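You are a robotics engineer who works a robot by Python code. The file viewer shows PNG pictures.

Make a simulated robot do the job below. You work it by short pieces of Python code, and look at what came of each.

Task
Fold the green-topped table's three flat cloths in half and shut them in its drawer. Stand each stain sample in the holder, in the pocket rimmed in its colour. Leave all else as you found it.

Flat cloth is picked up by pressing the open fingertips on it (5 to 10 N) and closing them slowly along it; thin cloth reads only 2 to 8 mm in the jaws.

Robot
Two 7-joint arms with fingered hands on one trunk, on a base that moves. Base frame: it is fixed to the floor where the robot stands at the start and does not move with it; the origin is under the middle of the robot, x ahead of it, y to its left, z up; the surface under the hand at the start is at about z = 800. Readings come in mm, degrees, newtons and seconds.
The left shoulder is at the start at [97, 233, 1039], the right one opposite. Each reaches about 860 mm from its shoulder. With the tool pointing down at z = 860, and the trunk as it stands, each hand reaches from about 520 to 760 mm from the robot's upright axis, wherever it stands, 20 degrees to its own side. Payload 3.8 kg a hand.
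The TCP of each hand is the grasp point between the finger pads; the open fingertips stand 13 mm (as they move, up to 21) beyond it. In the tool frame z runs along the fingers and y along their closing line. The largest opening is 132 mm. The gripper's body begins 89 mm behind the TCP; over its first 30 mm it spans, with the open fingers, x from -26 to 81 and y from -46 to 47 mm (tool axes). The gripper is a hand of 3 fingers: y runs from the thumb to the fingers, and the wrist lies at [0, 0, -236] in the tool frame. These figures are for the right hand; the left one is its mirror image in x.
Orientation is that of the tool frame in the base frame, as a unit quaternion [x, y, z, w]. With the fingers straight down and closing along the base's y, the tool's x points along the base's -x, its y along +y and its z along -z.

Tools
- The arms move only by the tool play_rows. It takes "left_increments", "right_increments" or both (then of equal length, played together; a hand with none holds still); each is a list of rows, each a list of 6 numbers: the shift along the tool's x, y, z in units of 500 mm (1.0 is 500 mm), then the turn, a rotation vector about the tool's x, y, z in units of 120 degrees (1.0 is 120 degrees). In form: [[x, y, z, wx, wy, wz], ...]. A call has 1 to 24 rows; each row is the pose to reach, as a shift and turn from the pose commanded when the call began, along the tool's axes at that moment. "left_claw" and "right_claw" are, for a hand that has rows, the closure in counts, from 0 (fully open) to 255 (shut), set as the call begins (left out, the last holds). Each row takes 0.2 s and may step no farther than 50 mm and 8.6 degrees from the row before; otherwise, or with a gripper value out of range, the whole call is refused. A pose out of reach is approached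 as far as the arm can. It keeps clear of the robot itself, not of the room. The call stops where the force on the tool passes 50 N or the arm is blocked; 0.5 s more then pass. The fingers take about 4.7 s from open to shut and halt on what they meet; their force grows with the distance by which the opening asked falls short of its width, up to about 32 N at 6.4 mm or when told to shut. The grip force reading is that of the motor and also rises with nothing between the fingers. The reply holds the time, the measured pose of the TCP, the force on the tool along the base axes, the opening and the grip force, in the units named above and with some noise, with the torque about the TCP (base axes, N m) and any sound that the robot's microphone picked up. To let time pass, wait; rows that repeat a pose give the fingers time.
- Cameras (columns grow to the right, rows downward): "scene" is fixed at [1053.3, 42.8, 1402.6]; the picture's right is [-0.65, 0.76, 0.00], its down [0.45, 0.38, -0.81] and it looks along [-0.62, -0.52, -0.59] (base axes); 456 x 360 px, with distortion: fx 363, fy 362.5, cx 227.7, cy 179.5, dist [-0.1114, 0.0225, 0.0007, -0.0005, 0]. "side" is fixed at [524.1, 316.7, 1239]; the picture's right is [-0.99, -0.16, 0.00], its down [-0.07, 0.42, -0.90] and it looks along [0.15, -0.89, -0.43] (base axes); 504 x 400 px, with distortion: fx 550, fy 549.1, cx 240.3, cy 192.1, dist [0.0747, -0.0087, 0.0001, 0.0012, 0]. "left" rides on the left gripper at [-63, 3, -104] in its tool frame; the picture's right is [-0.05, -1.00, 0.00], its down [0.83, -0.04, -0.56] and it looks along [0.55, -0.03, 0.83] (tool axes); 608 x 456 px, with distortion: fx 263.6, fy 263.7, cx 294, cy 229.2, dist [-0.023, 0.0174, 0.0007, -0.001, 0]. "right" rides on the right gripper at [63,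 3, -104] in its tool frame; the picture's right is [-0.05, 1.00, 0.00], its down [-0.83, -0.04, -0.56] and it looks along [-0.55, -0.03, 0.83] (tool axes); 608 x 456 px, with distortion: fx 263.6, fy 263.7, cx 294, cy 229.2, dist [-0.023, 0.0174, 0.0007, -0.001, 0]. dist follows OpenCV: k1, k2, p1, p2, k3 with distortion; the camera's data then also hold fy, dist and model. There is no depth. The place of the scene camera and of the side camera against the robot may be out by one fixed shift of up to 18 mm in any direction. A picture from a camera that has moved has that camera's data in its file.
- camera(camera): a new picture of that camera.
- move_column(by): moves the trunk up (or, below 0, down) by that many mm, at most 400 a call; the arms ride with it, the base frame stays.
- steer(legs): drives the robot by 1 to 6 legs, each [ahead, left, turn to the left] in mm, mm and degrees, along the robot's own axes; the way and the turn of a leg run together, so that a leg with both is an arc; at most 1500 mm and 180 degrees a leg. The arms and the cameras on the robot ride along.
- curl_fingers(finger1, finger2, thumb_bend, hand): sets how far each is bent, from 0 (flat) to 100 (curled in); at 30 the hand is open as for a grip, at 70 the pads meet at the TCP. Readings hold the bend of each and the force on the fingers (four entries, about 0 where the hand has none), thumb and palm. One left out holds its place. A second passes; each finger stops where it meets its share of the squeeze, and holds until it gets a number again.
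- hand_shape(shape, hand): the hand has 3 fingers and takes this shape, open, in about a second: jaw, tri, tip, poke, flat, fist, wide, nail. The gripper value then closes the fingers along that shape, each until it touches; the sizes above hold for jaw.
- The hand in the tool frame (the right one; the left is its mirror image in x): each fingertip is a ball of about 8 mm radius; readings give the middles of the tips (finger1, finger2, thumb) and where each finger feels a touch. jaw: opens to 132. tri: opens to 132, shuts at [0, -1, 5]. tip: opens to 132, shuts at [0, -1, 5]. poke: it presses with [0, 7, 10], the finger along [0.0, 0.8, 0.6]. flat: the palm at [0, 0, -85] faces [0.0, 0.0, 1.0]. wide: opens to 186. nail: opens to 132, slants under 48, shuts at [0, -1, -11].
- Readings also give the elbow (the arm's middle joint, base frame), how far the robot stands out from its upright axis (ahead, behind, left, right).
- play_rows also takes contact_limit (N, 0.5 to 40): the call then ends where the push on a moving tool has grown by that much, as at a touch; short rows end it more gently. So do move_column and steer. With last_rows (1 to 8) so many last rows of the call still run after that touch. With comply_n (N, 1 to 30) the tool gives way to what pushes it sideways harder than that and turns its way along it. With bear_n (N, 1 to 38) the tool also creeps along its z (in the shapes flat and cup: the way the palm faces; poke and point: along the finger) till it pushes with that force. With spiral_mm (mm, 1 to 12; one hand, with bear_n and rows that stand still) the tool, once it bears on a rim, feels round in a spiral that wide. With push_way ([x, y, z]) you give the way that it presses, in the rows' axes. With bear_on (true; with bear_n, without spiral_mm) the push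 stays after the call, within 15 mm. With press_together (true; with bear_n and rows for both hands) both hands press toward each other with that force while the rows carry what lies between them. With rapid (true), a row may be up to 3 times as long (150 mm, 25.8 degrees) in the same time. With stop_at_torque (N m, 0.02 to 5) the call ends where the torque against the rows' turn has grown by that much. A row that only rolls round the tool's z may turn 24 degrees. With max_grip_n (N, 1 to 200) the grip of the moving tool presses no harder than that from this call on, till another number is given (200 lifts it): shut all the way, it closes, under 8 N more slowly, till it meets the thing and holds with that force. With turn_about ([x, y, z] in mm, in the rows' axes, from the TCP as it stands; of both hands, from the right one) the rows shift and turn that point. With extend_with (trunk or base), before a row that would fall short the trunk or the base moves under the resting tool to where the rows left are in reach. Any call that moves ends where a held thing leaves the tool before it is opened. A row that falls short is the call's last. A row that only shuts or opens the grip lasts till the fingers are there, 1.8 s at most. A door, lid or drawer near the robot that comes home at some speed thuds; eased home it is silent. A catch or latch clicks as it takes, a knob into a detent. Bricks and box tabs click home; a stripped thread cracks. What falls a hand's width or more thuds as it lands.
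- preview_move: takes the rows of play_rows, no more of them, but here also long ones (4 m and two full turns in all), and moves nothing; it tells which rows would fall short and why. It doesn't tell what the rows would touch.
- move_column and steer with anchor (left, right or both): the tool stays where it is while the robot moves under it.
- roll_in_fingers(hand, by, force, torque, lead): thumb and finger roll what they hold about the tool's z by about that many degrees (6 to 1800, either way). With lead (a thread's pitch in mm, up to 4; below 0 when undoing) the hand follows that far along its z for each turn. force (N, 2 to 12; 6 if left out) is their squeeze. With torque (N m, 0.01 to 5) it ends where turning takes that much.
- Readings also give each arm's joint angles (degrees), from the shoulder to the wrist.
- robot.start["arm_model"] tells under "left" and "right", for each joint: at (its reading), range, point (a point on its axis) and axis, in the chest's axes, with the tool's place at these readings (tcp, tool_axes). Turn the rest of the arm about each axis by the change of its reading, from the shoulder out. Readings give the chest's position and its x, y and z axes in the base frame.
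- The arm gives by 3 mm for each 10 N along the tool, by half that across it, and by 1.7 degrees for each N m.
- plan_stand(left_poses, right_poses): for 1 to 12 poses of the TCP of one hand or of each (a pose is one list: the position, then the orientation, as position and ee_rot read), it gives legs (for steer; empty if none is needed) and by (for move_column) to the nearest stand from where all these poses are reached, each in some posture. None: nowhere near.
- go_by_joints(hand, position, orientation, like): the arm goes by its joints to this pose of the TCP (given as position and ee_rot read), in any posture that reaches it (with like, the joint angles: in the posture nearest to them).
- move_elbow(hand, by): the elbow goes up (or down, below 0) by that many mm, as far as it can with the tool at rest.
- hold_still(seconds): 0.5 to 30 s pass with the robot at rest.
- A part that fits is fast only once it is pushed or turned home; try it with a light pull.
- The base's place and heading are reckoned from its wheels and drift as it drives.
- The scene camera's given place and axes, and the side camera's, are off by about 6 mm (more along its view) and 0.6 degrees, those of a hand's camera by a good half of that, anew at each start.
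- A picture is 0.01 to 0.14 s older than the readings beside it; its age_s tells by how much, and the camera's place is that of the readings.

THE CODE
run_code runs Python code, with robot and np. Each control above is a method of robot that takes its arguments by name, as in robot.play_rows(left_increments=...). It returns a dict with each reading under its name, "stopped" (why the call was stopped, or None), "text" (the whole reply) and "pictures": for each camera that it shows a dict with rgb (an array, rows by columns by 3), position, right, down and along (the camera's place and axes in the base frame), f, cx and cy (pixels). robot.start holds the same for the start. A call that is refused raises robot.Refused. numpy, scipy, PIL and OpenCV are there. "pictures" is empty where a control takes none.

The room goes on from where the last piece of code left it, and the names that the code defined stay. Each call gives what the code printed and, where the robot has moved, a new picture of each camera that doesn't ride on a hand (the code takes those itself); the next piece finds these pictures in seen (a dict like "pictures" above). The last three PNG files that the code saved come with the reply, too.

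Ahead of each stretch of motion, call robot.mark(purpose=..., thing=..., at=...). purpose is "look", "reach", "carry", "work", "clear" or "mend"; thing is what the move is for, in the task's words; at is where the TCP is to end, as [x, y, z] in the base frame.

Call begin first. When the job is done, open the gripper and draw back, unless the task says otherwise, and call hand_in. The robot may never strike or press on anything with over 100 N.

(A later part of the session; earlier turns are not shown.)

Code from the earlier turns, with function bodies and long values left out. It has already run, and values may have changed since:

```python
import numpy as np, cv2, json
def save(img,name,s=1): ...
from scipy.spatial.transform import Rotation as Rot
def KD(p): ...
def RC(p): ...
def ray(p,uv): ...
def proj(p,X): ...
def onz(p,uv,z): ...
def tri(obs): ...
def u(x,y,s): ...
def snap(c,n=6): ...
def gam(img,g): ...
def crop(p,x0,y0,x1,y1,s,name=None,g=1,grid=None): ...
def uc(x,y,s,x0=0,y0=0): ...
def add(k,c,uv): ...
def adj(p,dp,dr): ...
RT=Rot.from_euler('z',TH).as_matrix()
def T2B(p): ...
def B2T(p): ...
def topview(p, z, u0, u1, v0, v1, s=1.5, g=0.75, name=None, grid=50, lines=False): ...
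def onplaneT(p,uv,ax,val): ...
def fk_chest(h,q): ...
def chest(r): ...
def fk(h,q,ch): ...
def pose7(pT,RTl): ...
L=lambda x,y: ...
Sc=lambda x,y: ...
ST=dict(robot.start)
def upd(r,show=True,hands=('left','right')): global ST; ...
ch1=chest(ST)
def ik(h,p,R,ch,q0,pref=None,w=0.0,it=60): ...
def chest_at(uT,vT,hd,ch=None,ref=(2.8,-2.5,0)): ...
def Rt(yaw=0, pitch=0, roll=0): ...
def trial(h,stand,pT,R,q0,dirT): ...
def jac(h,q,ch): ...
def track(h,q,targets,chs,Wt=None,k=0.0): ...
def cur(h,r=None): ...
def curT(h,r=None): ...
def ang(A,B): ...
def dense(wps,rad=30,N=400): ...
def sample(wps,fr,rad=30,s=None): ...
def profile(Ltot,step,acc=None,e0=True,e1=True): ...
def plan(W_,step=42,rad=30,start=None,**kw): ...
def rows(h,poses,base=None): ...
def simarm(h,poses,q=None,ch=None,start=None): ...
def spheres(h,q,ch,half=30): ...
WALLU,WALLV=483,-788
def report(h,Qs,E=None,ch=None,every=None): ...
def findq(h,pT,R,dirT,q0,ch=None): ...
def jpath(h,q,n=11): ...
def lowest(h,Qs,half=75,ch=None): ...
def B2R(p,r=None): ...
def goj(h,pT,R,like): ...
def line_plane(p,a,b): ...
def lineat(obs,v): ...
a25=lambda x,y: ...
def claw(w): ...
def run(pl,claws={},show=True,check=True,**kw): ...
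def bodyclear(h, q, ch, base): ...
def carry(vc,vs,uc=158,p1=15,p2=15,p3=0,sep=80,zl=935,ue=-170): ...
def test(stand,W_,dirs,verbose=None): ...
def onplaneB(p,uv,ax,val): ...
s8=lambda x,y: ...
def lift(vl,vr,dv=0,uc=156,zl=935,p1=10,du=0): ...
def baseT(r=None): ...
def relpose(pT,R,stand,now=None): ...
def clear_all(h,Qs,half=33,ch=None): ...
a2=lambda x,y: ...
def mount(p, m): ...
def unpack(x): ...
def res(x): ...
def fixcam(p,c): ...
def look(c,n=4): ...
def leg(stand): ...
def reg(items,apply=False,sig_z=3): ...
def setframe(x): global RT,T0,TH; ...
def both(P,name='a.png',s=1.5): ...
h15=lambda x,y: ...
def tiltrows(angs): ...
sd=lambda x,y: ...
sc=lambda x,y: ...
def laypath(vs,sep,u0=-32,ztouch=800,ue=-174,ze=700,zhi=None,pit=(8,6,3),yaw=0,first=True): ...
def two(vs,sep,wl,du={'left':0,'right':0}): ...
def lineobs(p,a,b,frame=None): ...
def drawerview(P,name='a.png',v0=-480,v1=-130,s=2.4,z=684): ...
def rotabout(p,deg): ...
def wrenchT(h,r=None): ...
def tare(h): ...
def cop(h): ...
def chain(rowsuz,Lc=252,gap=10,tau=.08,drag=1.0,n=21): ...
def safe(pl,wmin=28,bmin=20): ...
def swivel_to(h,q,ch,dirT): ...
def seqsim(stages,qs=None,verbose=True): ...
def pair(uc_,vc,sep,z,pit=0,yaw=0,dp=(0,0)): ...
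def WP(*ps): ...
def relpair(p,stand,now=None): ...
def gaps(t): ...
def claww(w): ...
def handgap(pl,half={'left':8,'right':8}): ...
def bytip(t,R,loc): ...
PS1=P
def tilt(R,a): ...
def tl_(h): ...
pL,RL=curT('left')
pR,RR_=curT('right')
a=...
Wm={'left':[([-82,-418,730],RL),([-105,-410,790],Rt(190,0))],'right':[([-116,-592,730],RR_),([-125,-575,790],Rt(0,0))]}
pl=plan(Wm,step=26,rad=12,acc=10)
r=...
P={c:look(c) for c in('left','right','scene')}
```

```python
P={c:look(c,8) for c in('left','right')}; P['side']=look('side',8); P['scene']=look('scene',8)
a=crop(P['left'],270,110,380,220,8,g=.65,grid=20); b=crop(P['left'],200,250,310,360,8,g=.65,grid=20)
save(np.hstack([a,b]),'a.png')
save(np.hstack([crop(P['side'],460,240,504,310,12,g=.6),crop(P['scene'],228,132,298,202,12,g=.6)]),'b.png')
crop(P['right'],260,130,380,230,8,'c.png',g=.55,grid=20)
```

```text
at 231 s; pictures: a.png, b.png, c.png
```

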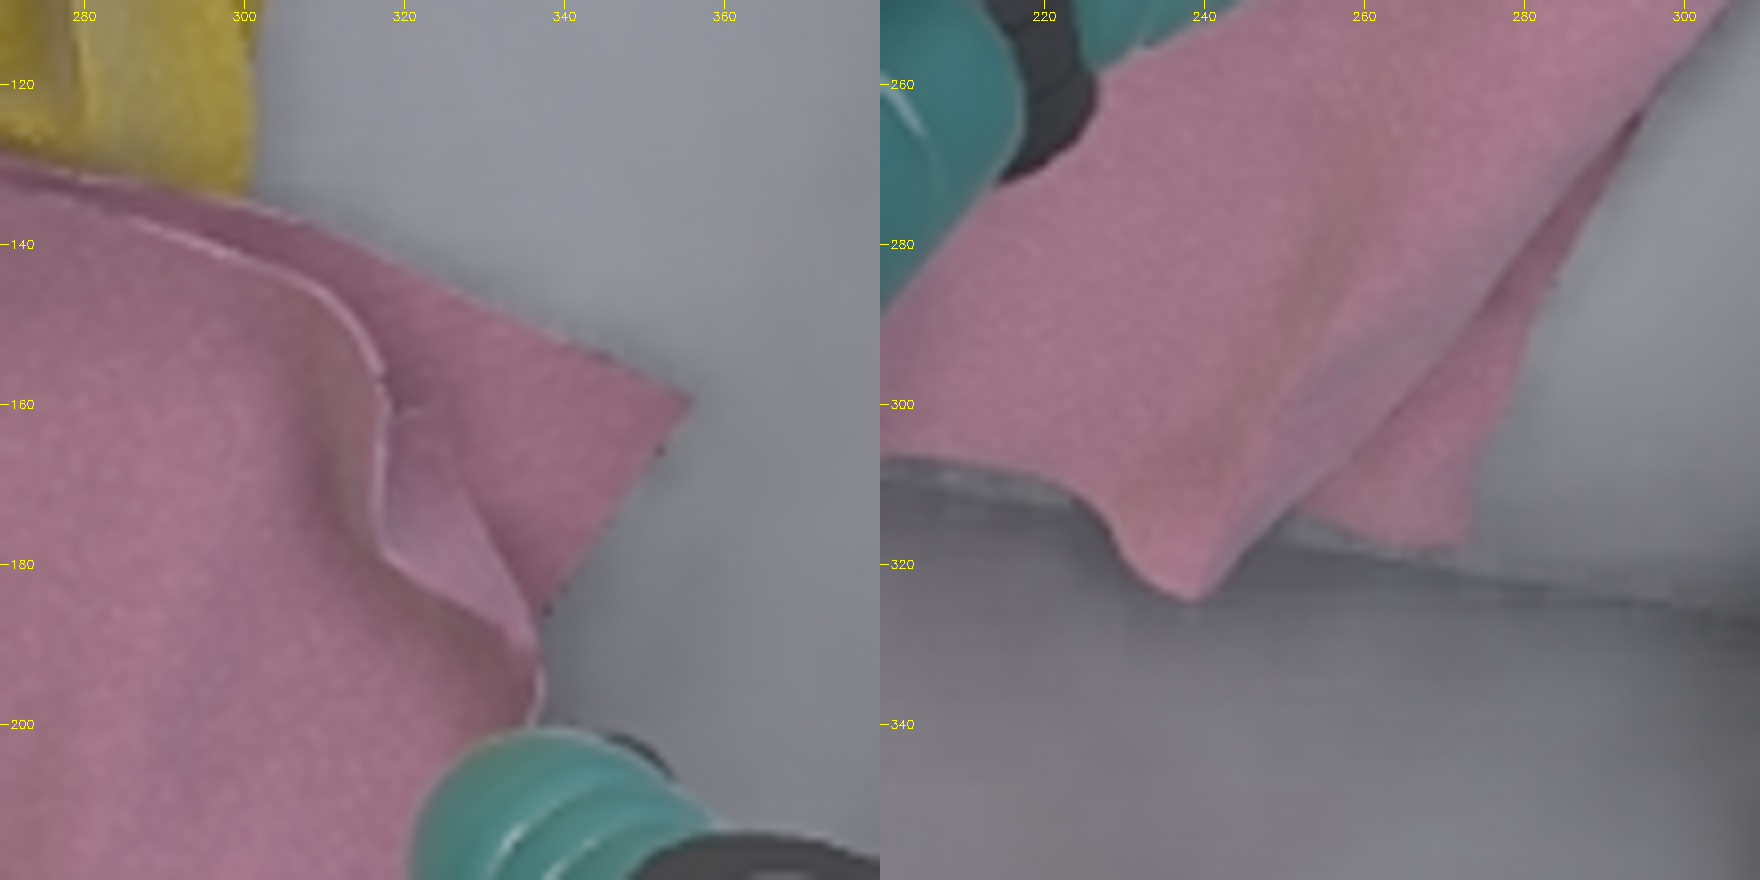

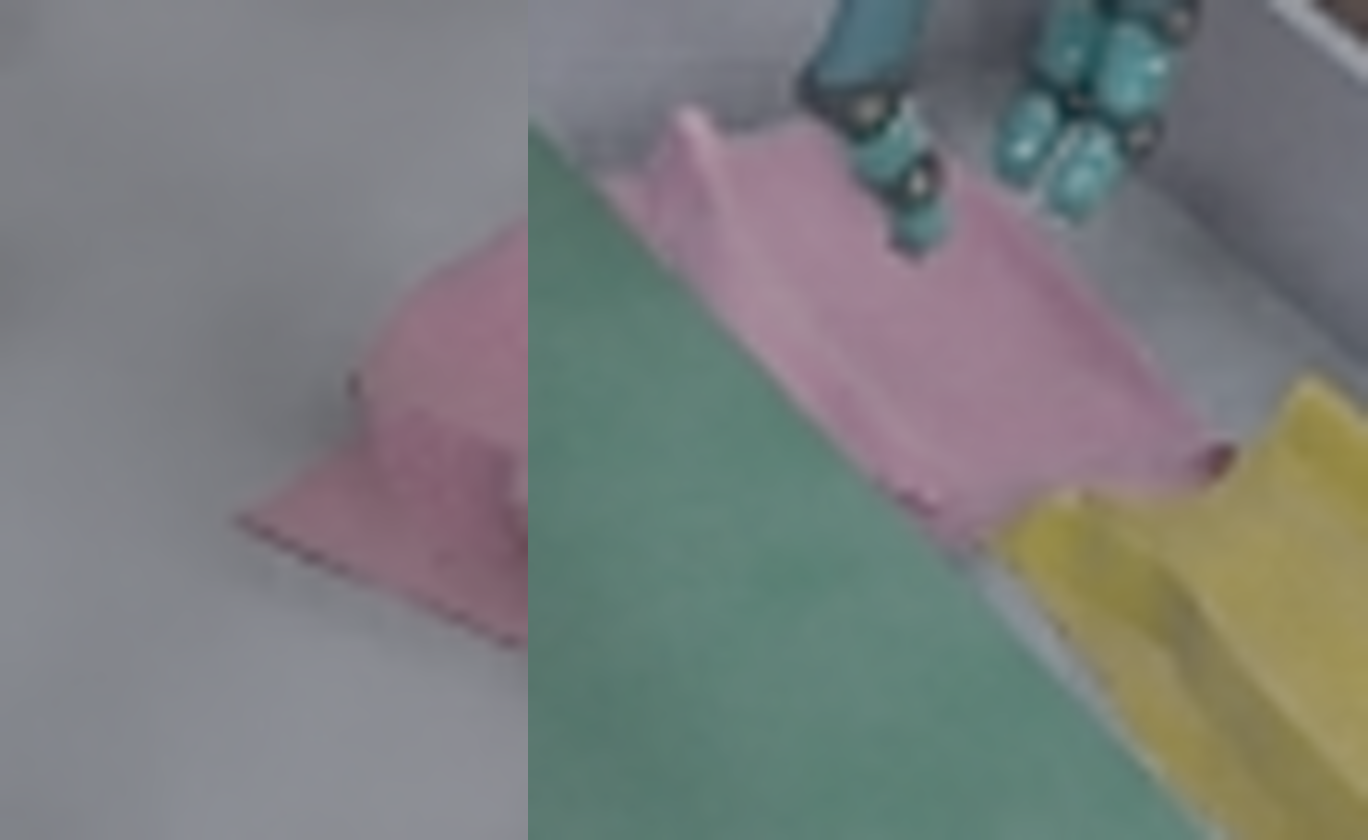

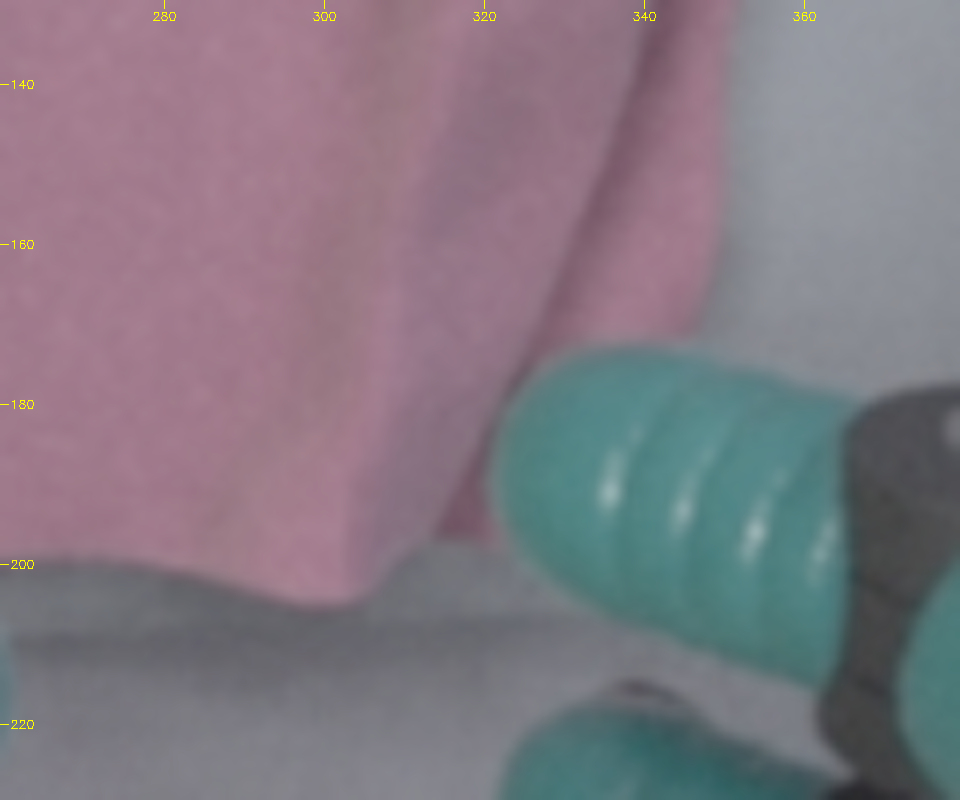

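```python
qL=np.array(ST['left_joint angles']); qR=np.array(ST['right_joint angles'])
def wallc(h,q,ch): return min((round(c[1]-r_-WALLV),n) for c,r_,n in spheres(h,q,ch,20))
for G in [(-378,-445,-10),(-385,-440,-14),(-390,-420,-18),(-395,-400,-22),(-380,-400,-16),(-380,-380,-22),(-370,-350,-26),(-380,-470,-20),(-395,-440,-25)]:
    ch=chest_at(*G,ch=ch1); out=[]
    for z in(811,850):
        qr,er=findq('right',[156,-724,z],Rt(-1.5,0),[0,0,-1],qR,ch)[:2]; ql,el=findq('left',[158,-556,z],Rt(178.5,-1.5),[0,1,-.5],qL,ch)[:2]
        out.append((z,'R',np.round(er,1),wallc('right',qr,ch),qr.round().tolist(),B2T(fk('right',qr,ch)[2][3]).round().tolist(),'L',np.round(el,1),ql.round().tolist()))
    print(G,'shoulder',B2T(fk('right',qR,ch)[2][1]).round())
    for o in out: print('    ',*o)
```

```text
(-378, -445, -10) shoulder [-394. -685. 1186.]
     811 R 0.1 (13, 'upper') [58.0, 4.0, 10.0, 59.0, 1.0, -107.0, -2.0] [-137.0, -705.0, 990.0] L 0.1 [75.0, 5.0, -43.0, 42.0, -130.0, 92.0, 51.0]
     850 R 0.1 (14, 'upper') [60.0, 4.0, 11.0, 63.0, 0.0, -113.0, -2.0] [-130.0, -704.0, 1000.0] L 0.1 [77.0, 7.0, -43.0, 47.0, -128.0, 96.0, 53.0]
(-385, -440, -14) shoulder [-418. -679. 1186.]
     811 R 0.1 (17, 'upper') [65.0, 2.0, 10.0, 47.0, 0.0, -101.0, -3.0] [-141.0, -701.0, 1019.0] L 0.1 [73.0, 9.0, -42.0, 46.0, -130.0, 93.0, 53.0]
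     850 R 0.1 (17, 'upper') [66.0, 2.0, 10.0, 52.0, -0.0, -107.0, -3.0] [-136.0, -701.0, 1027.0] L 0.1 [75.0, 11.0, -42.0, 51.0, -128.0, 98.0, 56.0]
(-390, -420, -18) shoulder [-439. -656. 1186.]
     811 R 0.1 (26, 'fore') [73.0, 2.0, 12.0, 31.0, -0.0, -93.0, -5.0] [-141.0, -689.0, 1063.0] L 0.1 [72.0, 11.0, -40.0, 46.0, -131.0, 93.0, 55.0]
     850 R 0.1 (26, 'fore') [74.0, 2.0, 12.0, 38.0, -0.0, -100.0, -5.0] [-140.0, -690.0, 1064.0] L 0.1 [74.0, 13.0, -40.0, 51.0, -128.0, 98.0, 57.0]
(-395, -400, -22) shoulder [-460. -632. 1186.]
     811 R 11.0 (28, 'fore') [85.0, 7.0, -45.0, 11.0, 58.0, -78.0, -2.0] [-146.0, -678.0, 1118.0] L 0.1 [71.0, 13.0, -39.0, 46.0, -132.0, 93.0, 56.0]
     850 R 4.8 (27, 'fore') [88.0, 7.0, -40.0, 11.0, 54.0, -83.0, -2.0] [-141.0, -679.0, 1138.0] L 0.1 [73.0, 15.0, -39.0, 51.0, -129.0, 98.0, 58.0]
(-380, -400, -16) shoulder [-421. -637. 1186.]
     811 R 0.1 (26, 'fore') [67.0, 4.0, 12.0, 43.0, 0.0, -99.0, -7.0] [-139.0, -680.0, 1031.0] L 0.1 [76.0, 5.0, -40.0, 38.0, -132.0, 91.0, 53.0]
     850 R 0.1 (26, 'fore') [68.0, 4.0, 12.0, 48.0, 0.0, -105.0, -7.0] [-136.0, -680.0, 1038.0] L 0.1 [77.0, 7.0, -40.0, 44.0, -130.0, 96.0, 56.0]
(-380, -380, -22) shoulder [-445. -612. 1186.]
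     811 R 2.2 (26, 'fore') [84.0, 9.0, -42.0, 11.0, 55.0, -80.0, -4.0] [-133.0, -671.0, 1116.0] L 0.1 [72.0, 10.0, -38.0, 45.0, -133.0, 94.0, 58.0]
     850 R 0.2 (26, 'fore') [80.0, 3.0, 13.0, 26.0, -0.0, -94.0, -9.0] [-138.0, -668.0, 1097.0] L 0.1 [74.0, 12.0, -38.0, 50.0, -130.0, 98.0, 60.0]
(-370, -350, -26) shoulder [-451. -577. 1186.]
     811 R 12.4 (29, 'hand') [85.0, 8.0, -44.0, 11.0, 57.0, -78.0, -7.0] [-142.0, -651.0, 1118.0] L 0.1 [71.0, 10.0, -36.0, 47.0, -135.0, 95.0, 61.0]
     850 R 6.2 (28, 'fore') [88.0, 9.0, -41.0, 11.0, 55.0, -83.0, -8.0] [-138.0, -652.0, 1138.0] L 0.1 [73.0, 13.0, -37.0, 52.0, -132.0, 99.0, 63.0]
(-380, -470, -20) shoulder [-437. -704. 1186.]
     811 R 0.1 (1, 'upper') [72.0, -4.0, 5.0, 36.0, 2.0, -95.0, 0.0] [-143.0, -717.0, 1050.0] L 0.1 [63.0, 22.0, -40.0, 67.0, -129.0, 99.0, 60.0]
     850 R 0.1 (5, 'upper') [73.0, -5.0, 8.0, 42.0, -0.0, -102.0, -1.0] [-141.0, -713.0, 1054.0] L 0.1 [65.0, 24.0, -39.0, 70.0, -126.0, 103.0, 62.0]
(-395, -440, -25) shoulder [-473. -668. 1186.]
     811 R 16.8 (22, 'upper') [89.0, 2.0, -74.0, 11.0, 86.0, -75.0, 2.0] [-155.0, -696.0, 1119.0] L 0.1 [63.0, 23.0, -37.0, 64.0, -130.0, 98.0, 60.0]
     850 R 10.6 (22, 'upper') [90.0, 2.0, -51.0, 11.0, 64.0, -81.0, 2.0] [-151.0, -696.0, 1139.0] L 0.1 [65.0, 25.0, -37.0, 67.0, -127.0, 102.0, 63.0]
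at 231 s; pictures: none, as the robot has not moved
```

```python
p=P['scene']; im=crop(p,320,90,456,260,6,g=.6)
b=baseT(); M=Rot.from_euler('z',b[2],degrees=True).as_matrix()
for z,col in((705,(255,255,0)),(770,(255,0,0))):
    for y in(-140,-70,0,70,140):
        for x in(0,60):
            uv=proj(p,T2B(M@[x,y,z]+[b[0],b[1],0])); c=(int((uv[0]-320+.5)*6),int((uv[1]-90+.5)*6)); cv2.circle(im,c,3 if x==0 else 5,col,-1 if x==0 else 1)
            if x==60: cv2.putText(im,str(y),(c[0]-40,c[1]+4),0,.4,col,1)
save(im,'a.png')
for G in [(-378,-400,-14),(-385,-405,-14),(-390,-415,-14),(-392,-425,-14),(-385,-420,-11),(-395,-420,-16),(-400,-425,-16)]:
    ch=chest_at(*G,ch=ch1)
    qr,er=findq('right',[156,-718,811],Rt(-1.5,0),[0,0,-1],qR,ch)[:2]; ql,el=findq('left',[158,-557,811],Rt(178.5,-1.5),[0,1,-.5],qL,ch)[:2]
    print(G,'R',np.round(er,1),wallc('right',qr,ch),qr.round().tolist(),B2T(fk('right',qr,ch)[2][3]).round().tolist(),'L',np.round(el,1),ql.round().tolist())
```

```text
(-378, -400, -14) R 0.1 (32, 'fore') [63.0, 4.0, 12.0, 49.0, 0.0, -102.0, -6.0] [-139.0, -677.0, 1014.0] L 0.2 [78.0, 1.0, -41.0, 32.0, -132.0, 89.0, 51.0]
(-385, -405, -14) R 0.1 (32, 'fore') [65.0, 4.0, 12.0, 46.0, 0.0, -100.0, -6.0] [-140.0, -680.0, 1023.0] L 0.2 [79.0, 1.0, -41.0, 30.0, -132.0, 88.0, 49.0]
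(-390, -415, -14) R 0.2 (26, 'upper') [66.0, 5.0, 7.0, 43.0, 5.0, -99.0, -3.0] [-142.0, -692.0, 1029.0] L 0.2 [78.0, 3.0, -41.0, 33.0, -131.0, 89.0, 49.0]
(-392, -425, -14) R 0.2 (25, 'upper') [67.0, 4.0, 9.0, 43.0, 2.0, -99.0, -3.0] [-142.0, -693.0, 1031.0] L 0.1 [77.0, 5.0, -41.0, 36.0, -131.0, 90.0, 50.0]
(-385, -420, -11) R 0.1 (30, 'upper') [61.0, 5.0, 12.0, 53.0, 0.0, -104.0, -4.0] [-139.0, -688.0, 1004.0] L 0.2 [81.0, -1.0, -41.0, 27.0, -131.0, 87.0, 47.0]
(-395, -420, -16) R 0.1 (31, 'upper') [71.0, 2.0, 12.0, 34.0, -0.0, -95.0, -4.0] [-142.0, -687.0, 1053.0] L 0.1 [76.0, 7.0, -41.0, 38.0, -131.0, 91.0, 51.0]
(-400, -425, -16) R 0.1 (28, 'upper') [74.0, 2.0, 12.0, 30.0, -0.0, -92.0, -4.0] [-142.0, -690.0, 1064.0] L 0.1 [76.0, 7.0, -41.0, 38.0, -131.0, 90.0, 50.0]
at 231 s; pictures: a.png
```

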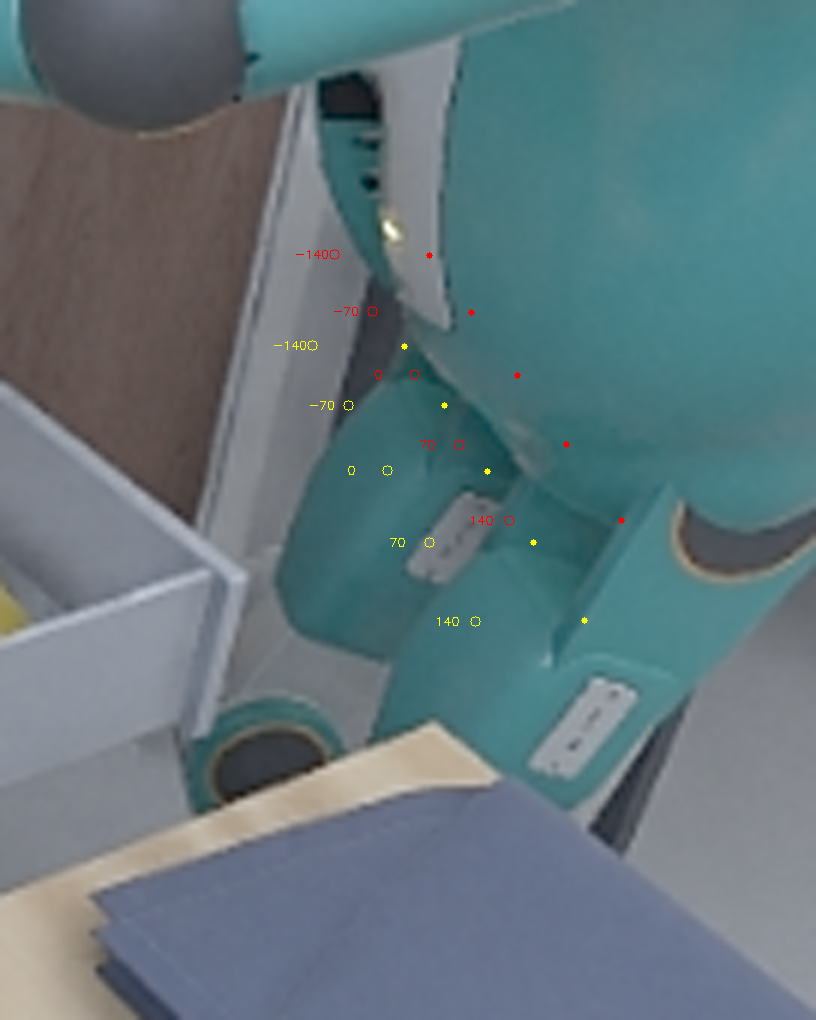

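```python
a=crop(P['right'],230,260,350,456,4,g=.6,grid=20); b=crop(PS1['right'],160,260,280,456,4,g=.6,grid=20); c=crop(PS1['left'],170,260,290,456,4,g=.6,grid=20)
save(np.hstack([a,b,c]),'a.png')
```

```text
at 231 s; pictures: a.png
```

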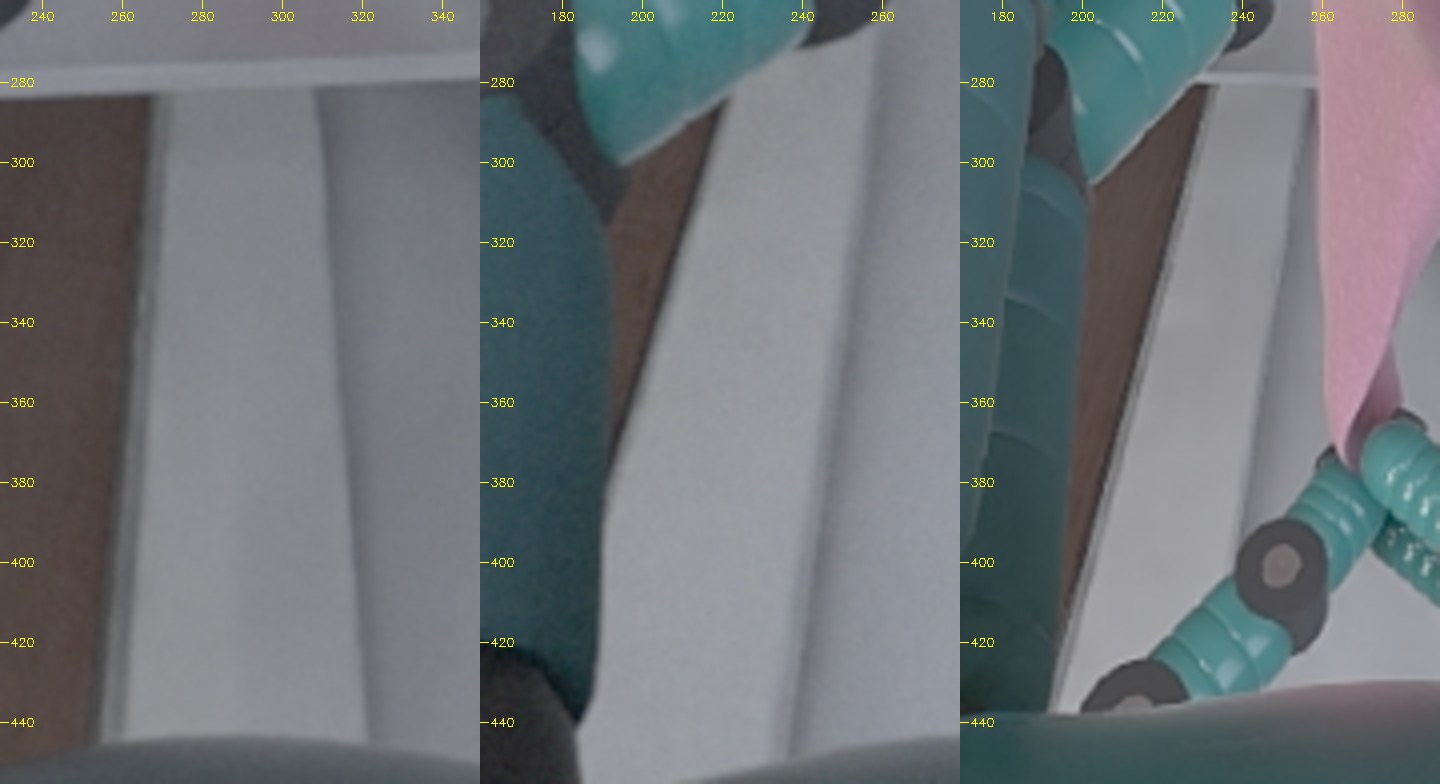

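```python
def vline(obs):
    A=[];b=[]
    for p,uv in obs:
        o=B2T(p['position']); d=(ray(p,uv)@RT)[:2]; n=np.array([d[1],-d[0]])/np.linalg.norm(d); A.append(n); b.append(n@o[:2])
    A=np.array(A); b=np.array(b); x=np.linalg.lstsq(A,b,rcond=None)[0]; return x.round(1),(A@x-b).round(1)
print('far edge',vline([(P['right'],[308.5,285]),(P['right'],[321,440]),(PS1['right'],[254,300]),(PS1['right'],[233,440]),(PS1['left'],[252,300]),(PS1['left'],[239,385])]))
print('near edge',vline([(P['right'],[272.5,285]),(P['right'],[260,440]),(PS1['right'],[216,300]),(PS1['right'],[193,375]),(PS1['left'],[230,300]),(PS1['left'],[198,425])]))
for nm,p in(('scene',P['scene']),): crop(p,130,0,260,130,7,'a.png',g=.7,grid=10)
```

```text
far edge (array([-113.7, -776.9]), array([ 0.4,  0.8,  0.9,  1.7, -3.1, -0.6]))
near edge (array([-162.4, -777.1]), array([-0.4, -0.8, -0.5, -0.2,  0.5,  1.4]))
at 231 s; pictures: a.png
```

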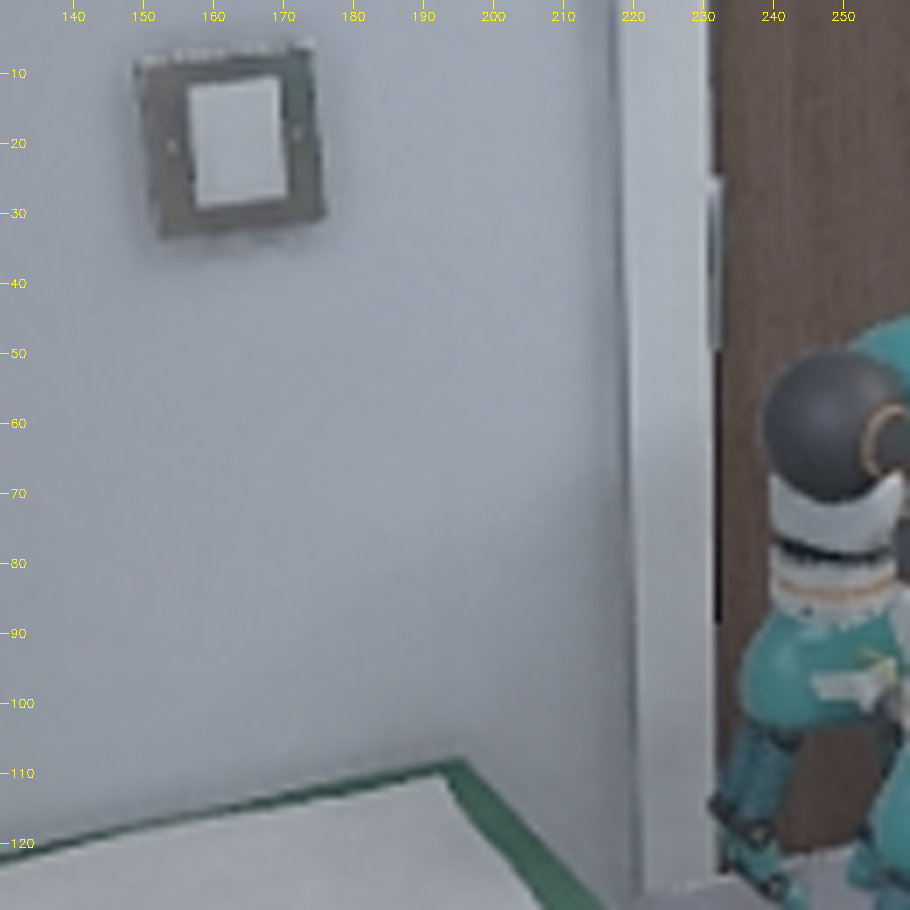

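```python
p=P['scene']; d=np.linalg.norm(np.array(ST['left_elbow'])-p['position']); print('elbow r',18/363*d, 12/363*np.linalg.norm(np.array(ST['right_elbow'])-p['position']))
G=(-404,-428,-14.5); now=baseT()
hov={'left':(np.array([150,-552,858.]),Rt(178.5,-1.5)),'right':(np.array([146,-706,858.]),Rt(-1.5,0))}
rel=relpair(hov,G); print({h:rel[h][0].round() for h in rel})
pin={'left':(np.array([158,-556,811.]),Rt(178.5,-1.5)),'right':(np.array([156,-720,811.]),Rt(-1.5,0))}
for L3 in [(-545,-200,-8),(-540,-230,-5),(-540,-150,-14)]:
    hang=pair(-50,-285,79,950,pit=20); rel3=relpair(hang,L3,G); print({h:rel3[h][0].round() for h in rel3})
    vc=-285
    q=seqsim([('up',now,WP(pair(-110,-500,80,835),rel),{}),('pinch',G,WP(pin),{'right':[0,0,-1]}),
          ('lift',G,WP(pair(152,-630,79,870,pit=6),rel3),{}),
          ('lay',L3,WP(pair(-52,vc,79,925,pit=18),pair(-48,vc,79,875,pit=12),pair(-32,vc,79,835,pit=6),pair(-33,vc,79,820,pit=4),pair(-72,vc,79,797),pair(-158,vc,80,714),pair(-171,vc,81,704),pair(-165,vc,81,790)),{})])
```

```text
elbow r 42.43861601357168 47.4686540265629
{'left': array([ -15., -440.,  858.]), 'right': array([ -50., -590.,  858.])}
{'left': array([  87., -490.,  950.]), 'right': array([  69., -647.,  950.])}
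-- up [-533.5 -207.6  -26. ] from {'left': [-103.0, -406.0, 789.0], 'right': [-122.0, -571.0, 789.0]}
  body 191 left n 8 walls {'right': (309, 'fore', 7), 'back': (436, 'fing', 7)} min joint margin [82. 40. 71. 44. 59. 31. 70.] err 0.0 max dq 9 end q [ 88.  17. -72.  46. -97.  84.  59.] elbow [-130. -170. 1134.]
  body 231 right n 8 walls {'right': (69, 'upper', 1), 'back': (470, 'fing', 7)} min joint margin [ 92.  48.  92.  46.  97.  23. 151.] err 0.0 max dq 6 end q [ 78.  25. -53.  48.  66. -90.  20.] elbow [-349. -601. 1104.]
-- pinch (-404, -428, -14.5) from {'left': [150.0, -552.0, 858.0], 'right': [146.0, -706.0, 858.0]}
  body 194 left n 4 walls {'right': (194, 'fore', 3), 'back': (262, 'fing', 3)} min joint margin [ 83.  33.  74.  30.  66.  32. 114.] err 0.0 max dq 5 end q [ 86.  10. -73.  32. -98.  79.  51.] elbow [ -34. -341. 1112.]
  body 193 right n 4 walls {'right': (25, 'upper', 3), 'back': (265, 'fing', 3)} min joint margin [ 98.  25. 135.  30. 164.  11. 168.] err 0.0 max dq 5 end q [ 72.   3.  12.  32.   0. -94.  -4.] elbow [-142. -693. 1058.]
-- lift (-404, -428, -14.5) from {'left': [158.0, -556.0, 811.0], 'right': [156.0, -720.0, 811.0]}
  body 198 left n 10 walls {'right': (195, 'hand', 0), 'back': (264, 'fing', 0)} min joint margin [80. 36. 72. 36. 53. 29. 82.] err 0.0 max dq 10 end q [  90.   42.  -75.  105. -111.   86.   90.] elbow [   6. -182. 1190.]
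  body 61 right n 10 walls {'right': (26, 'upper', 0), 'back': (266, 'fing', 0)} min joint margin [100.   0. 125.  36. 135.   0. 156.] err 18.8 max dq 14 end q [  53.  -22.   17.  100.  -27. -114.  -12.] elbow [-218. -567.  970.]
-- lay (-545, -200, -8) from {'left': [-50.0, -206.0, 950.0], 'right': [-37.0, -365.0, 938.0]}
  body 162 left n 18 walls {'right': (544, 'hand', 4), 'back': (460, 'fing', 5)} min joint margin [81. 54. 62. 40. 48. 29. 80.] err 0.0 max dq 7 end q [  74.   36.  -81.  104. -110.   79.   92.] elbow [-181.   88. 1091.]
  body 2 right n 18 walls {'right': (284, 'upper', 17), 'back': (460, 'fing', 5)} min joint margin [ 89.   0. 126.  43. 137.   0. 160.] err 24.4 max dq 7 end q [  29.  -22.    8.   99.  -25. -114.  -11.] elbow [-435. -326.  904.]
{'left': array([  83., -485.,  950.]), 'right': array([  57., -641.,  950.])}
-- up [-533.5 -207.6  -26. ] from {'left': [-103.0, -406.0, 789.0], 'right': [-122.0, -571.0, 789.0]}
  body 191 left n 8 walls {'right': (309, 'fore', 7), 'back': (436, 'fing', 7)} min joint margin [82. 40. 71. 44. 59. 31. 70.] err 0.0 max dq 9 end q [ 88.  17. -72.  46. -97.  84.  59.] elbow [-130. -170. 1134.]
  body 231 right n 8 walls {'right': (69, 'upper', 1), 'back': (470, 'fing', 7)} min joint margin [ 92.  48.  92.  46.  97.  23. 151.] err 0.0 max dq 6 end q [ 78.  25. -53.  48.  66. -90.  20.] elbow [-349. -601. 1104.]
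-- pinch (-404, -428, -14.5) from {'left': [150.0, -552.0, 858.0], 'right': [146.0, -706.0, 858.0]}
  body 194 left n 4 walls {'right': (194, 'fore', 3), 'back': (262, 'fing', 3)} min joint margin [ 83.  33.  74.  30.  66.  32. 114.] err 0.0 max dq 5 end q [ 86.  10. -73.  32. -98.  79.  51.] elbow [ -34. -341. 1112.]
  body 193 right n 4 walls {'right': (25, 'upper', 3), 'back': (265, 'fing', 3)} min joint margin [ 98.  25. 135.  30. 164.  11. 168.] err 0.0 max dq 5 end q [ 72.   3.  12.  32.   0. -94.  -4.] elbow [-142. -693. 1058.]
-- lift (-404, -428, -14.5) from {'left': [158.0, -556.0, 811.0], 'right': [156.0, -720.0, 811.0]}
  body 199 left n 10 walls {'right': (195, 'hand', 0), 'back': (264, 'fing', 0)} min joint margin [80. 36. 72. 36. 53. 29. 84.] err 0.0 max dq 10 end q [  90.   44.  -74.  107. -111.   86.   88.] elbow [   6. -173. 1190.]
  body 54 right n 10 walls {'right': (26, 'upper', 0), 'back': (266, 'fing', 0)} min joint margin [100.   0. 125.  36. 135.   0. 158.] err 27.4 max dq 16 end q [  51.  -22.   13.  101.  -27. -114.   -8.] elbow [-226. -567.  962.]
-- lay (-540, -230, -5) from {'left': [-50.0, -206.0, 950.0], 'right': [-31.0, -364.0, 931.0]}
  body 161 left n 18 walls {'right': (544, 'hand', 4), 'back': (460, 'fing', 5)} min joint margin [81. 56. 61. 38. 47. 30. 82.] err 0.0 max dq 7 end q [  74.   38.  -81.  106. -110.   79.   90.] elbow [-193.   86. 1092.]
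  body -9 right n 18 walls {'right': (253, 'upper', 10), 'back': (460, 'fing', 5)} min joint margin [ 87.   0. 128.  42. 137.   0. 164.] err 29.5 max dq 7 end q [  26.  -22.    4.  101.  -25. -114.   -6.] elbow [-437. -349.  899.]
{'left': array([  85., -488.,  950.]), 'right': array([  84., -646.,  950.])}
-- up [-533.5 -207.6  -26. ] from {'left': [-103.0, -406.0, 789.0], 'right': [-122.0, -571.0, 789.0]}
  body 191 left n 8 walls {'right': (309, 'fore', 7), 'back': (436, 'fing', 7)} min joint margin [82. 40. 71. 44. 59. 31. 70.] err 0.0 max dq 9 end q [ 88.  17. -72.  46. -97.  84.  59.] elbow [-130. -170. 1134.]
  body 231 right n 8 walls {'right': (69, 'upper', 1), 'back': (470, 'fing', 7)} min joint margin [ 92.  48.  92.  46.  97.  23. 151.] err 0.0 max dq 6 end q [ 78.  25. -53.  48.  66. -90.  20.] elbow [-349. -601. 1104.]
-- pinch (-404, -428, -14.5) from {'left': [150.0, -552.0, 858.0], 'right': [146.0, -706.0, 858.0]}
  body 194 left n 4 walls {'right': (194, 'fore', 3), 'back': (262, 'fing', 3)} min joint margin [ 83.  33.  74.  30.  66.  32. 114.] err 0.0 max dq 5 end q [ 86.  10. -73.  32. -98.  79.  51.] elbow [ -34. -341. 1112.]
  body 193 right n 4 walls {'right': (25, 'upper', 3), 'back': (265, 'fing', 3)} min joint margin [ 98.  25. 135.  30. 164.  11. 168.] err 0.0 max dq 5 end q [ 72.   3.  12.  32.   0. -94.  -4.] elbow [-142. -693. 1058.]
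-- lift (-404, -428, -14.5) from {'left': [158.0, -556.0, 811.0], 'right': [156.0, -720.0, 811.0]}
  body 199 left n 9 walls {'right': (195, 'hand', 0), 'back': (264, 'fing', 0)} min joint margin [79. 36. 72. 37. 53. 26. 76.] err 0.0 max dq 11 end q [  91.   41.  -75.  104. -111.   89.   96.] elbow [   7. -189. 1191.]
  body 69 right n 9 walls {'right': (26, 'upper', 0), 'back': (266, 'fing', 0)} min joint margin [100.   0. 125.  36. 137.   0. 153.] err 10.0 max dq 16 end q [  56.  -22.   20.   98.  -26. -114.  -19.] elbow [-210. -568.  979.]
-- lay (-540, -150, -14) from {'left': [-50.0, -206.0, 950.0], 'right': [-43.0, -365.0, 944.0]}
  body 159 left n 18 walls {'right': (544, 'hand', 3), 'back': (460, 'fing', 5)} min joint margin [80. 53. 62. 40. 48. 27. 73.] err 0.0 max dq 6 end q [  74.   34.  -80.  103. -110.   80.   99.] elbow [-148.   88. 1087.]
  body 15 right n 18 walls {'right': (337, 'upper', 17), 'back': (460, 'fing', 5)} min joint margin [ 93.   0. 123.  46. 136.   0. 153.] err 17.1 max dq 8 end q [  33.  -22.   12.   97.  -27. -114.  -19.] elbow [-429. -289.  911.]
at 231 s; pictures: none, as the robot has not moved
```

```python
for L3,pit in [((-565,-110,-16),15),((-560,-80,-20),15),((-570,-80,-16),20),((-550,-50,-24),15)]:
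    vc=-285
    hang=pair(-50,vc,79,950,pit=pit); rel3=relpair(hang,L3,G); print('=====',{h:rel3[h][0].round() for h in rel3})
    q=seqsim([('up',now,WP(pair(-110,-500,80,835),rel),{}),('pinch',G,WP(pin),{'right':[0,0,-1]})][:0]+[],verbose=False)
    ch=chest_at(*G,ch=ch1)
    q0={'right':findq('right',*pin['right'],[0,0,-1],qR,ch)[0],'left':np.array([86,10,-73,32,-98,79,51.])}
    q0['left']=ik('left',T2B(pin['left'][0]),RT@pin['left'][1],ch,q0['left'])[0]
    q=seqsim([('lift',G,WP(pair(152,-630,79,870,pit=6),rel3),{}),
          ('lay',L3,WP(pair(-52,vc,79,925,pit=pit-2),pair(-48,vc,79,875,pit=10),pair(-32,vc,79,835,pit=6),pair(-33,vc,79,820,pit=4),pair(-72,vc,79,797),pair(-158,vc,80,714),pair(-171,vc,81,704),pair(-165,vc,81,790)),{})],qs=q0)
```

```text
===== {'left': array([ 113., -510.,  950.]), 'right': array([ 117., -668.,  950.])}
-- lift (-404, -428, -14.5) from {'left': [158.0, -556.0, 811.0], 'right': [156.0, -720.0, 811.0]}
  body 199 left n 8 walls {'right': (195, 'hand', 0), 'back': (264, 'fing', 0)} min joint margin [79. 36. 73. 37. 58. 27. 83.] err 0.0 max dq 11 end q [  91.   36.  -73.   90. -106.   88.   89.] elbow [   7. -217. 1188.]
  body 108 right n 8 walls {'right': (27, 'upper', 0), 'back': (266, 'fing', 0)} min joint margin [100.   4. 118.  36. 136.   1. 150.] err 0.0 max dq 16 end q [  65.  -19.   29.   86.  -28. -114.  -22.] elbow [-178. -584. 1013.]
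-- lay (-565, -110, -16) from {'left': [-50.0, -206.0, 950.0], 'right': [-50.0, -364.0, 950.0]}
  body 170 left n 18 walls {'right': (544, 'hand', 3), 'back': (460, 'fing', 5)} min joint margin [79. 48. 64. 51. 50. 28. 77.] err 0.0 max dq 6 end q [  76.   30.  -79.   93. -108.   80.   95.] elbow [-166.   89. 1087.]
  body 46 right n 18 walls {'right': (378, 'upper', 2), 'back': (460, 'fing', 5)} min joint margin [102.   1. 115.  52. 134.   1. 147.] err 0.0 max dq 8 end q [  41.  -22.   21.   92.  -30. -114.  -25.] elbow [-427. -258.  930.]
===== {'left': array([ 116., -505.,  950.]), 'right': array([ 131., -662.,  950.])}
-- lift (-404, -428, -14.5) from {'left': [158.0, -556.0, 811.0], 'right': [156.0, -720.0, 811.0]}
  body 199 left n 8 walls {'right': (195, 'hand', 0), 'back': (264, 'fing', 0)} min joint margin [79. 36. 73. 37. 58. 26. 80.] err 0.0 max dq 11 end q [  91.   37.  -73.   90. -106.   89.   92.] elbow [   7. -215. 1188.]
  body 122 right n 8 walls {'right': (27, 'upper', 0), 'back': (266, 'fing', 0)} min joint margin [100.   8. 123.  36. 144.   1. 152.] err 0.0 max dq 17 end q [  65.  -15.   24.   82.  -20. -114.  -20.] elbow [-171. -604. 1014.]
-- lay (-560, -80, -20) from {'left': [-50.0, -206.0, 950.0], 'right': [-50.0, -364.0, 950.0]}
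  body 170 left n 18 walls {'right': (544, 'hand', 2), 'back': (460, 'fing', 5)} min joint margin [79. 48. 64. 52. 50. 27. 73.] err 0.0 max dq 6 end q [  76.   30.  -78.   92. -108.   80.   99.] elbow [-149.   89. 1086.]
  body 62 right n 18 walls {'right': (384, 'hand', 17), 'back': (460, 'fing', 5)} min joint margin [104.   4. 121.  52. 138.   1. 146.] err 0.0 max dq 8 end q [  42.  -19.   19.   88.  -26. -114.  -26.] elbow [-426. -254.  931.]
===== {'left': array([ 119., -540.,  950.]), 'right': array([ 123., -698.,  950.])}
-- lift (-404, -428, -14.5) from {'left': [158.0, -556.0, 811.0], 'right': [156.0, -720.0, 811.0]}
  body 199 left n 8 walls {'right': (195, 'hand', 0), 'back': (264, 'fing', 0)} min joint margin [77. 36. 72. 36. 53. 28. 80.] err 0.0 max dq 10 end q [  93.   32.  -75.   87. -111.   87.   92.] elbow [   5. -246. 1189.]
  body 129 right n 8 walls {'right': (26, 'upper', 0), 'back': (266, 'fing', 0)} min joint margin [100.  14. 130.  36. 153.   0. 157.] err 2.3 max dq 9 end q [  59.   -9.   17.   89.  -11. -114.  -15.] elbow [-185. -641.  987.]
-- lay (-570, -80, -16) from {'left': [-50.0, -206.0, 950.0], 'right': [-50.0, -364.0, 950.0]}
  body 163 left n 18 walls {'right': (544, 'hand', 2), 'back': (460, 'fing', 5)} min joint margin [77. 43. 64. 57. 52. 28. 78.] err 0.0 max dq 6 end q [  77.   25.  -79.   86. -107.   80.   94.] elbow [-175.   89. 1087.]
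  body 74 right n 18 walls {'right': (384, 'hand', 17), 'back': (460, 'fing', 5)} min joint margin [101.   5. 125.  54. 138.   1. 146.] err 0.0 max dq 8 end q [  42.  -18.   22.   90.  -26. -114.  -26.] elbow [-425. -256.  927.]
===== {'left': array([ 115., -499.,  950.]), 'right': array([ 141., -655.,  950.])}
-- lift (-404, -428, -14.5) from {'left': [158.0, -556.0, 811.0], 'right': [156.0, -720.0, 811.0]}
  body 198 left n 9 walls {'right': (195, 'hand', 0), 'back': (264, 'fing', 0)} min joint margin [79. 36. 73. 36. 58. 25. 76.] err 0.0 max dq 10 end q [  91.   37.  -73.   90. -106.   90.   96.] elbow [   7. -214. 1188.]
  body 157 right n 9 walls {'right': (26, 'upper', 0), 'back': (266, 'fing', 0)} min joint margin [100.  21. 135.  36. 153.   0. 164.] err 0.2 max dq 9 end q [  63.    2.    1.   78.   11. -114.   -3.] elbow [-167. -688. 1012.]
-- lay (-550, -50, -24) from {'left': [-50.0, -206.0, 950.0], 'right': [-50.0, -364.0, 950.0]}
  body 170 left n 18 walls {'right': (544, 'hand', 0), 'back': (460, 'fing', 5)} min joint margin [80. 47. 65. 52. 50. 26. 69.] err 0.0 max dq 5 end q [  76.   29.  -78.   92. -108.   80.  103.] elbow [-129.   87. 1085.]
  body 117 right n 18 walls {'right': (348, 'upper', 17), 'back': (460, 'fing', 5)} min joint margin [103.  23. 134.  47. 146.   1. 166.] err 0.0 max dq 9 end q [  43.    8.  -13.   85.   18. -114.    3.] elbow [-448. -370.  928.]
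at 231 s; pictures: none, as the robot has not moved
```

```python
def laypath(vc,sep,pit): return WP(pair(-56,vc,sep,925,pit=pit-3),pair(-50,vc,sep,875,pit=22),pair(-34,vc,sep,835,pit=17),pair(-35,vc,sep,820,pit=15),pair(-72,vc,sep,797,pit=13),pair(-158,vc,sep+1,714,pit=3),pair(-169,vc,sep+2,704,pit=1))
for L3,pit in [((-565,-85,-18),32),((-575,-70,-19),30),((-570,-60,-21),30)]:
    vc=-285
    hang=pair(-55,vc,79,950,pit=pit); rel3=relpair(hang,L3,G); print('=====',{h:rel3[h][0].round() for h in rel3})
    q=seqsim([('lift',G,WP(pair(152,-632,79,870,pit=12),rel3),{}),('lay',L3,laypath(vc,79,pit),{})],qs=q0)
```

```text
===== {'left': array([ 112., -518.,  950.]), 'right': array([ 122., -675.,  950.])}
-- lift (-404, -428, -14.5) from {'left': [158.0, -556.0, 811.0], 'right': [156.0, -720.0, 811.0]}
  body 188 left n 10 walls {'right': (194, 'fore', 0), 'back': (264, 'fing', 0)} min joint margin [77. 36. 67. 37. 42. 25. 67.] err 0.0 max dq 11 end q [  93.   35.  -80.  100. -122.   90.  105.] elbow [   7. -230. 1192.]
  body 109 right n 10 walls {'right': (26, 'upper', 0), 'back': (266, 'fing', 0)} min joint margin [100.  18. 135.  37. 163.   8. 165.] err 0.0 max dq 11 end q [  49.   -5.    6.  101.   -0. -107.   -7.] elbow [-220. -660.  946.]
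-- lay (-565, -85, -18) from {'left': [-55.0, -206.0, 950.0], 'right': [-55.0, -364.0, 950.0]}
  body 167 left n 15 walls {'right': (544, 'hand', 6), 'back': (471, 'fing', 5)} min joint margin [77. 46. 63. 44. 42. 26. 67.] err 0.0 max dq 5 end q [  70.   23.  -84.   81. -114.   72.   94.] elbow [-181.   76. 1044.]
  body 93 right n 15 walls {'right': (384, 'hand', 14), 'back': (471, 'fing', 5)} min joint margin [ 99.  18. 141.  44. 160.   8. 163.] err 0.0 max dq 7 end q [  33.   -5.    2.   81.   -4. -103.   -9.] elbow [-466. -323.  896.]
===== {'left': array([ 125., -523.,  950.]), 'right': array([ 137., -680.,  950.])}
-- lift (-404, -428, -14.5) from {'left': [158.0, -556.0, 811.0], 'right': [156.0, -720.0, 811.0]}
  body 198 left n 9 walls {'right': (194, 'fore', 0), 'back': (264, 'fing', 0)} min joint margin [76. 36. 68. 37. 44. 26. 70.] err 0.0 max dq 11 end q [  94.   34.  -79.   96. -120.   89.  102.] elbow [   6. -235. 1192.]
  body 124 right n 9 walls {'right': (26, 'upper', 0), 'back': (267, 'fing', 0)} min joint margin [100.  19. 135.  37. 163.   8. 164.] err 0.0 max dq 11 end q [  52.   -4.    7.   95.    1. -107.   -8.] elbow [-206. -666.  960.]
-- lay (-575, -70, -19) from {'left': [-55.0, -206.0, 950.0], 'right': [-55.0, -364.0, 950.0]}
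  body 167 left n 15 walls {'right': (544, 'hand', 6), 'back': (471, 'fing', 5)} min joint margin [77. 44. 64. 49. 44. 27. 70.] err 0.0 max dq 5 end q [  71.   21.  -83.   77. -113.   72.   93.] elbow [-190.   76. 1045.]
  body 105 right n 15 walls {'right': (384, 'hand', 14), 'back': (471, 'fing', 5)} min joint margin [102.  19. 140.  50. 161.   9. 162.] err 0.0 max dq 7 end q [  36.   -4.    3.   76.   -3. -102.  -10.] elbow [-466. -317.  904.]
===== {'left': array([ 124., -515.,  950.]), 'right': array([ 142., -672.,  950.])}
-- lift (-404, -428, -14.5) from {'left': [158.0, -556.0, 811.0], 'right': [156.0, -720.0, 811.0]}
  body 198 left n 9 walls {'right': (194, 'fore', 0), 'back': (264, 'fing', 0)} min joint margin [77. 36. 68. 37. 44. 25. 68.] err 0.0 max dq 12 end q [  93.   34.  -79.   96. -120.   90.  104.] elbow [   6. -231. 1192.]
  body 124 right n 9 walls {'right': (27, 'upper', 0), 'back': (267, 'fing', 0)} min joint margin [101.  19. 135.  38. 162.   9. 163.] err 0.0 max dq 11 end q [  53.   -4.    7.   94.    2. -106.   -9.] elbow [-204. -664.  963.]
-- lay (-570, -60, -21) from {'left': [-55.0, -206.0, 950.0], 'right': [-55.0, -364.0, 950.0]}
  body 168 left n 15 walls {'right': (544, 'hand', 6), 'back': (471, 'fing', 5)} min joint margin [77. 45. 64. 48. 44. 26. 68.] err 0.0 max dq 5 end q [  71.   22.  -83.   78. -114.   72.   95.] elbow [-179.   76. 1044.]
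  body 107 right n 15 walls {'right': (384, 'hand', 14), 'back': (471, 'fing', 5)} min joint margin [103.  19. 140.  51. 161.   9. 161.] err 0.0 max dq 7 end q [  37.   -4.    2.   75.   -3. -101.  -11.] elbow [-465. -311.  907.]
at 231 s; pictures: none, as the robot has not moved
```

```python
Wm=WP({'left':(np.array([-92,-415,838.]),Rt(183,0)),'right':(np.array([-108,-577,838.]),Rt(-4,0))},rel)
pl=plan(Wm,step=34,rad=20,acc=12); print(handgap(pl,{'left':20,'right':20}))
if safe(pl,wmin=10):
    robot.mark(purpose='reach',thing='grey cloth',at=list(T2B(pin['right'][0])))
    r=run(pl,{'left':24,'right':24},check=False)
    r=robot.move_elbow(hand='right',by=-110); upd(r); print([l for l in r['text'].split('\n') if 'elbow' in l])
    ch=chest_at(*G,ch=ch1); q_=np.array(ST['right_joint angles']); print(wallc('right',q_,ch),B2T(fk('right',q_,ch)[2][3]).round(),B2T(fk('right',q_,ch)[0]).round())
    print(leg(G))
```

```text
(42, 'hand', 'cam', 6)
left n 7 walls {'right': (309, 'fore', 6), 'back': (436, 'fing', 6)} min joint margin [83. 41. 71. 44. 59. 31. 70.] err 0.0 max dq 12 end q [ 87.  18. -72.  46. -97.  84.  59.] elbow [-130. -170. 1134.]
   body 191
right n 7 walls {'right': (69, 'upper', 0), 'back': (470, 'fing', 6)} min joint margin [ 91.  47.  92.  44.  98.  23. 149.] err 0.0 max dq 8 end q [ 79.  24. -53.  46.  66. -90.  20.] elbow [-349. -599. 1106.]
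   body 232
safe
t 232.5 stopped: None | base [-95.2, -151.5, -50.7] chest [-106.1, -141.9, 1180.6] pitch 8.1 out [670.0, 280.0, 310.0, 340.0] trunk [-478.0, 4.0]
  left T [ -16.5 -439.9  857.6] F [ 0.1  0.  -0.8] w 25.0 g 0.1 elb [-130.2 -170.1 1134. ] q [87.3, 17.6, -72.2, 46.5, -96.6, 83.8, 58.7]
  right T [ -49.9 -589.7  858.2] F [-0.8  0.1 -0.6] w 22.6 g 0.2 elb [-346.1 -595.2 1106.1] q [78.7, 23.5, -52.2, 44.9, 65.7, -90.7, 19.3]
t 234.2 stopped: None | base [-95.2, -151.5, -50.7] chest [-106.0, -142.2, 1180.3] pitch 8.2 out [670.0, 280.0, 310.0, 310.0] trunk [-478.0, 4.0]
  left T [ -16.3 -439.8  857.8] F [ 0.   0.  -0.4] w 25.0 g 0.0 elb [-129.1 -169.6 1134.1] q [87.4, 17.8, -72.2, 46.9, -96.7, 83.8, 59.0]
  right T [ -49.7 -589.8  858.4] F [-1.  -0.4 -0.6] w 22.6 g 0.0 elb [-338.5 -530.1 1050.9] q [70.4, 5.8, -0.2, 45.0, 11.9, -104.3, 2.8]
['left_elbow: [288.1, -286.0, 1134.1]', 'right_elbow: [-52.8, -526.0, 1050.9]']
(16, 'upper') [-146. -702. 1051.] [ 148. -702.  858.]
[198.11711214366352, -162.24815556722174, 11.500000000000004]
at 234 s; pictures: scene, side
```

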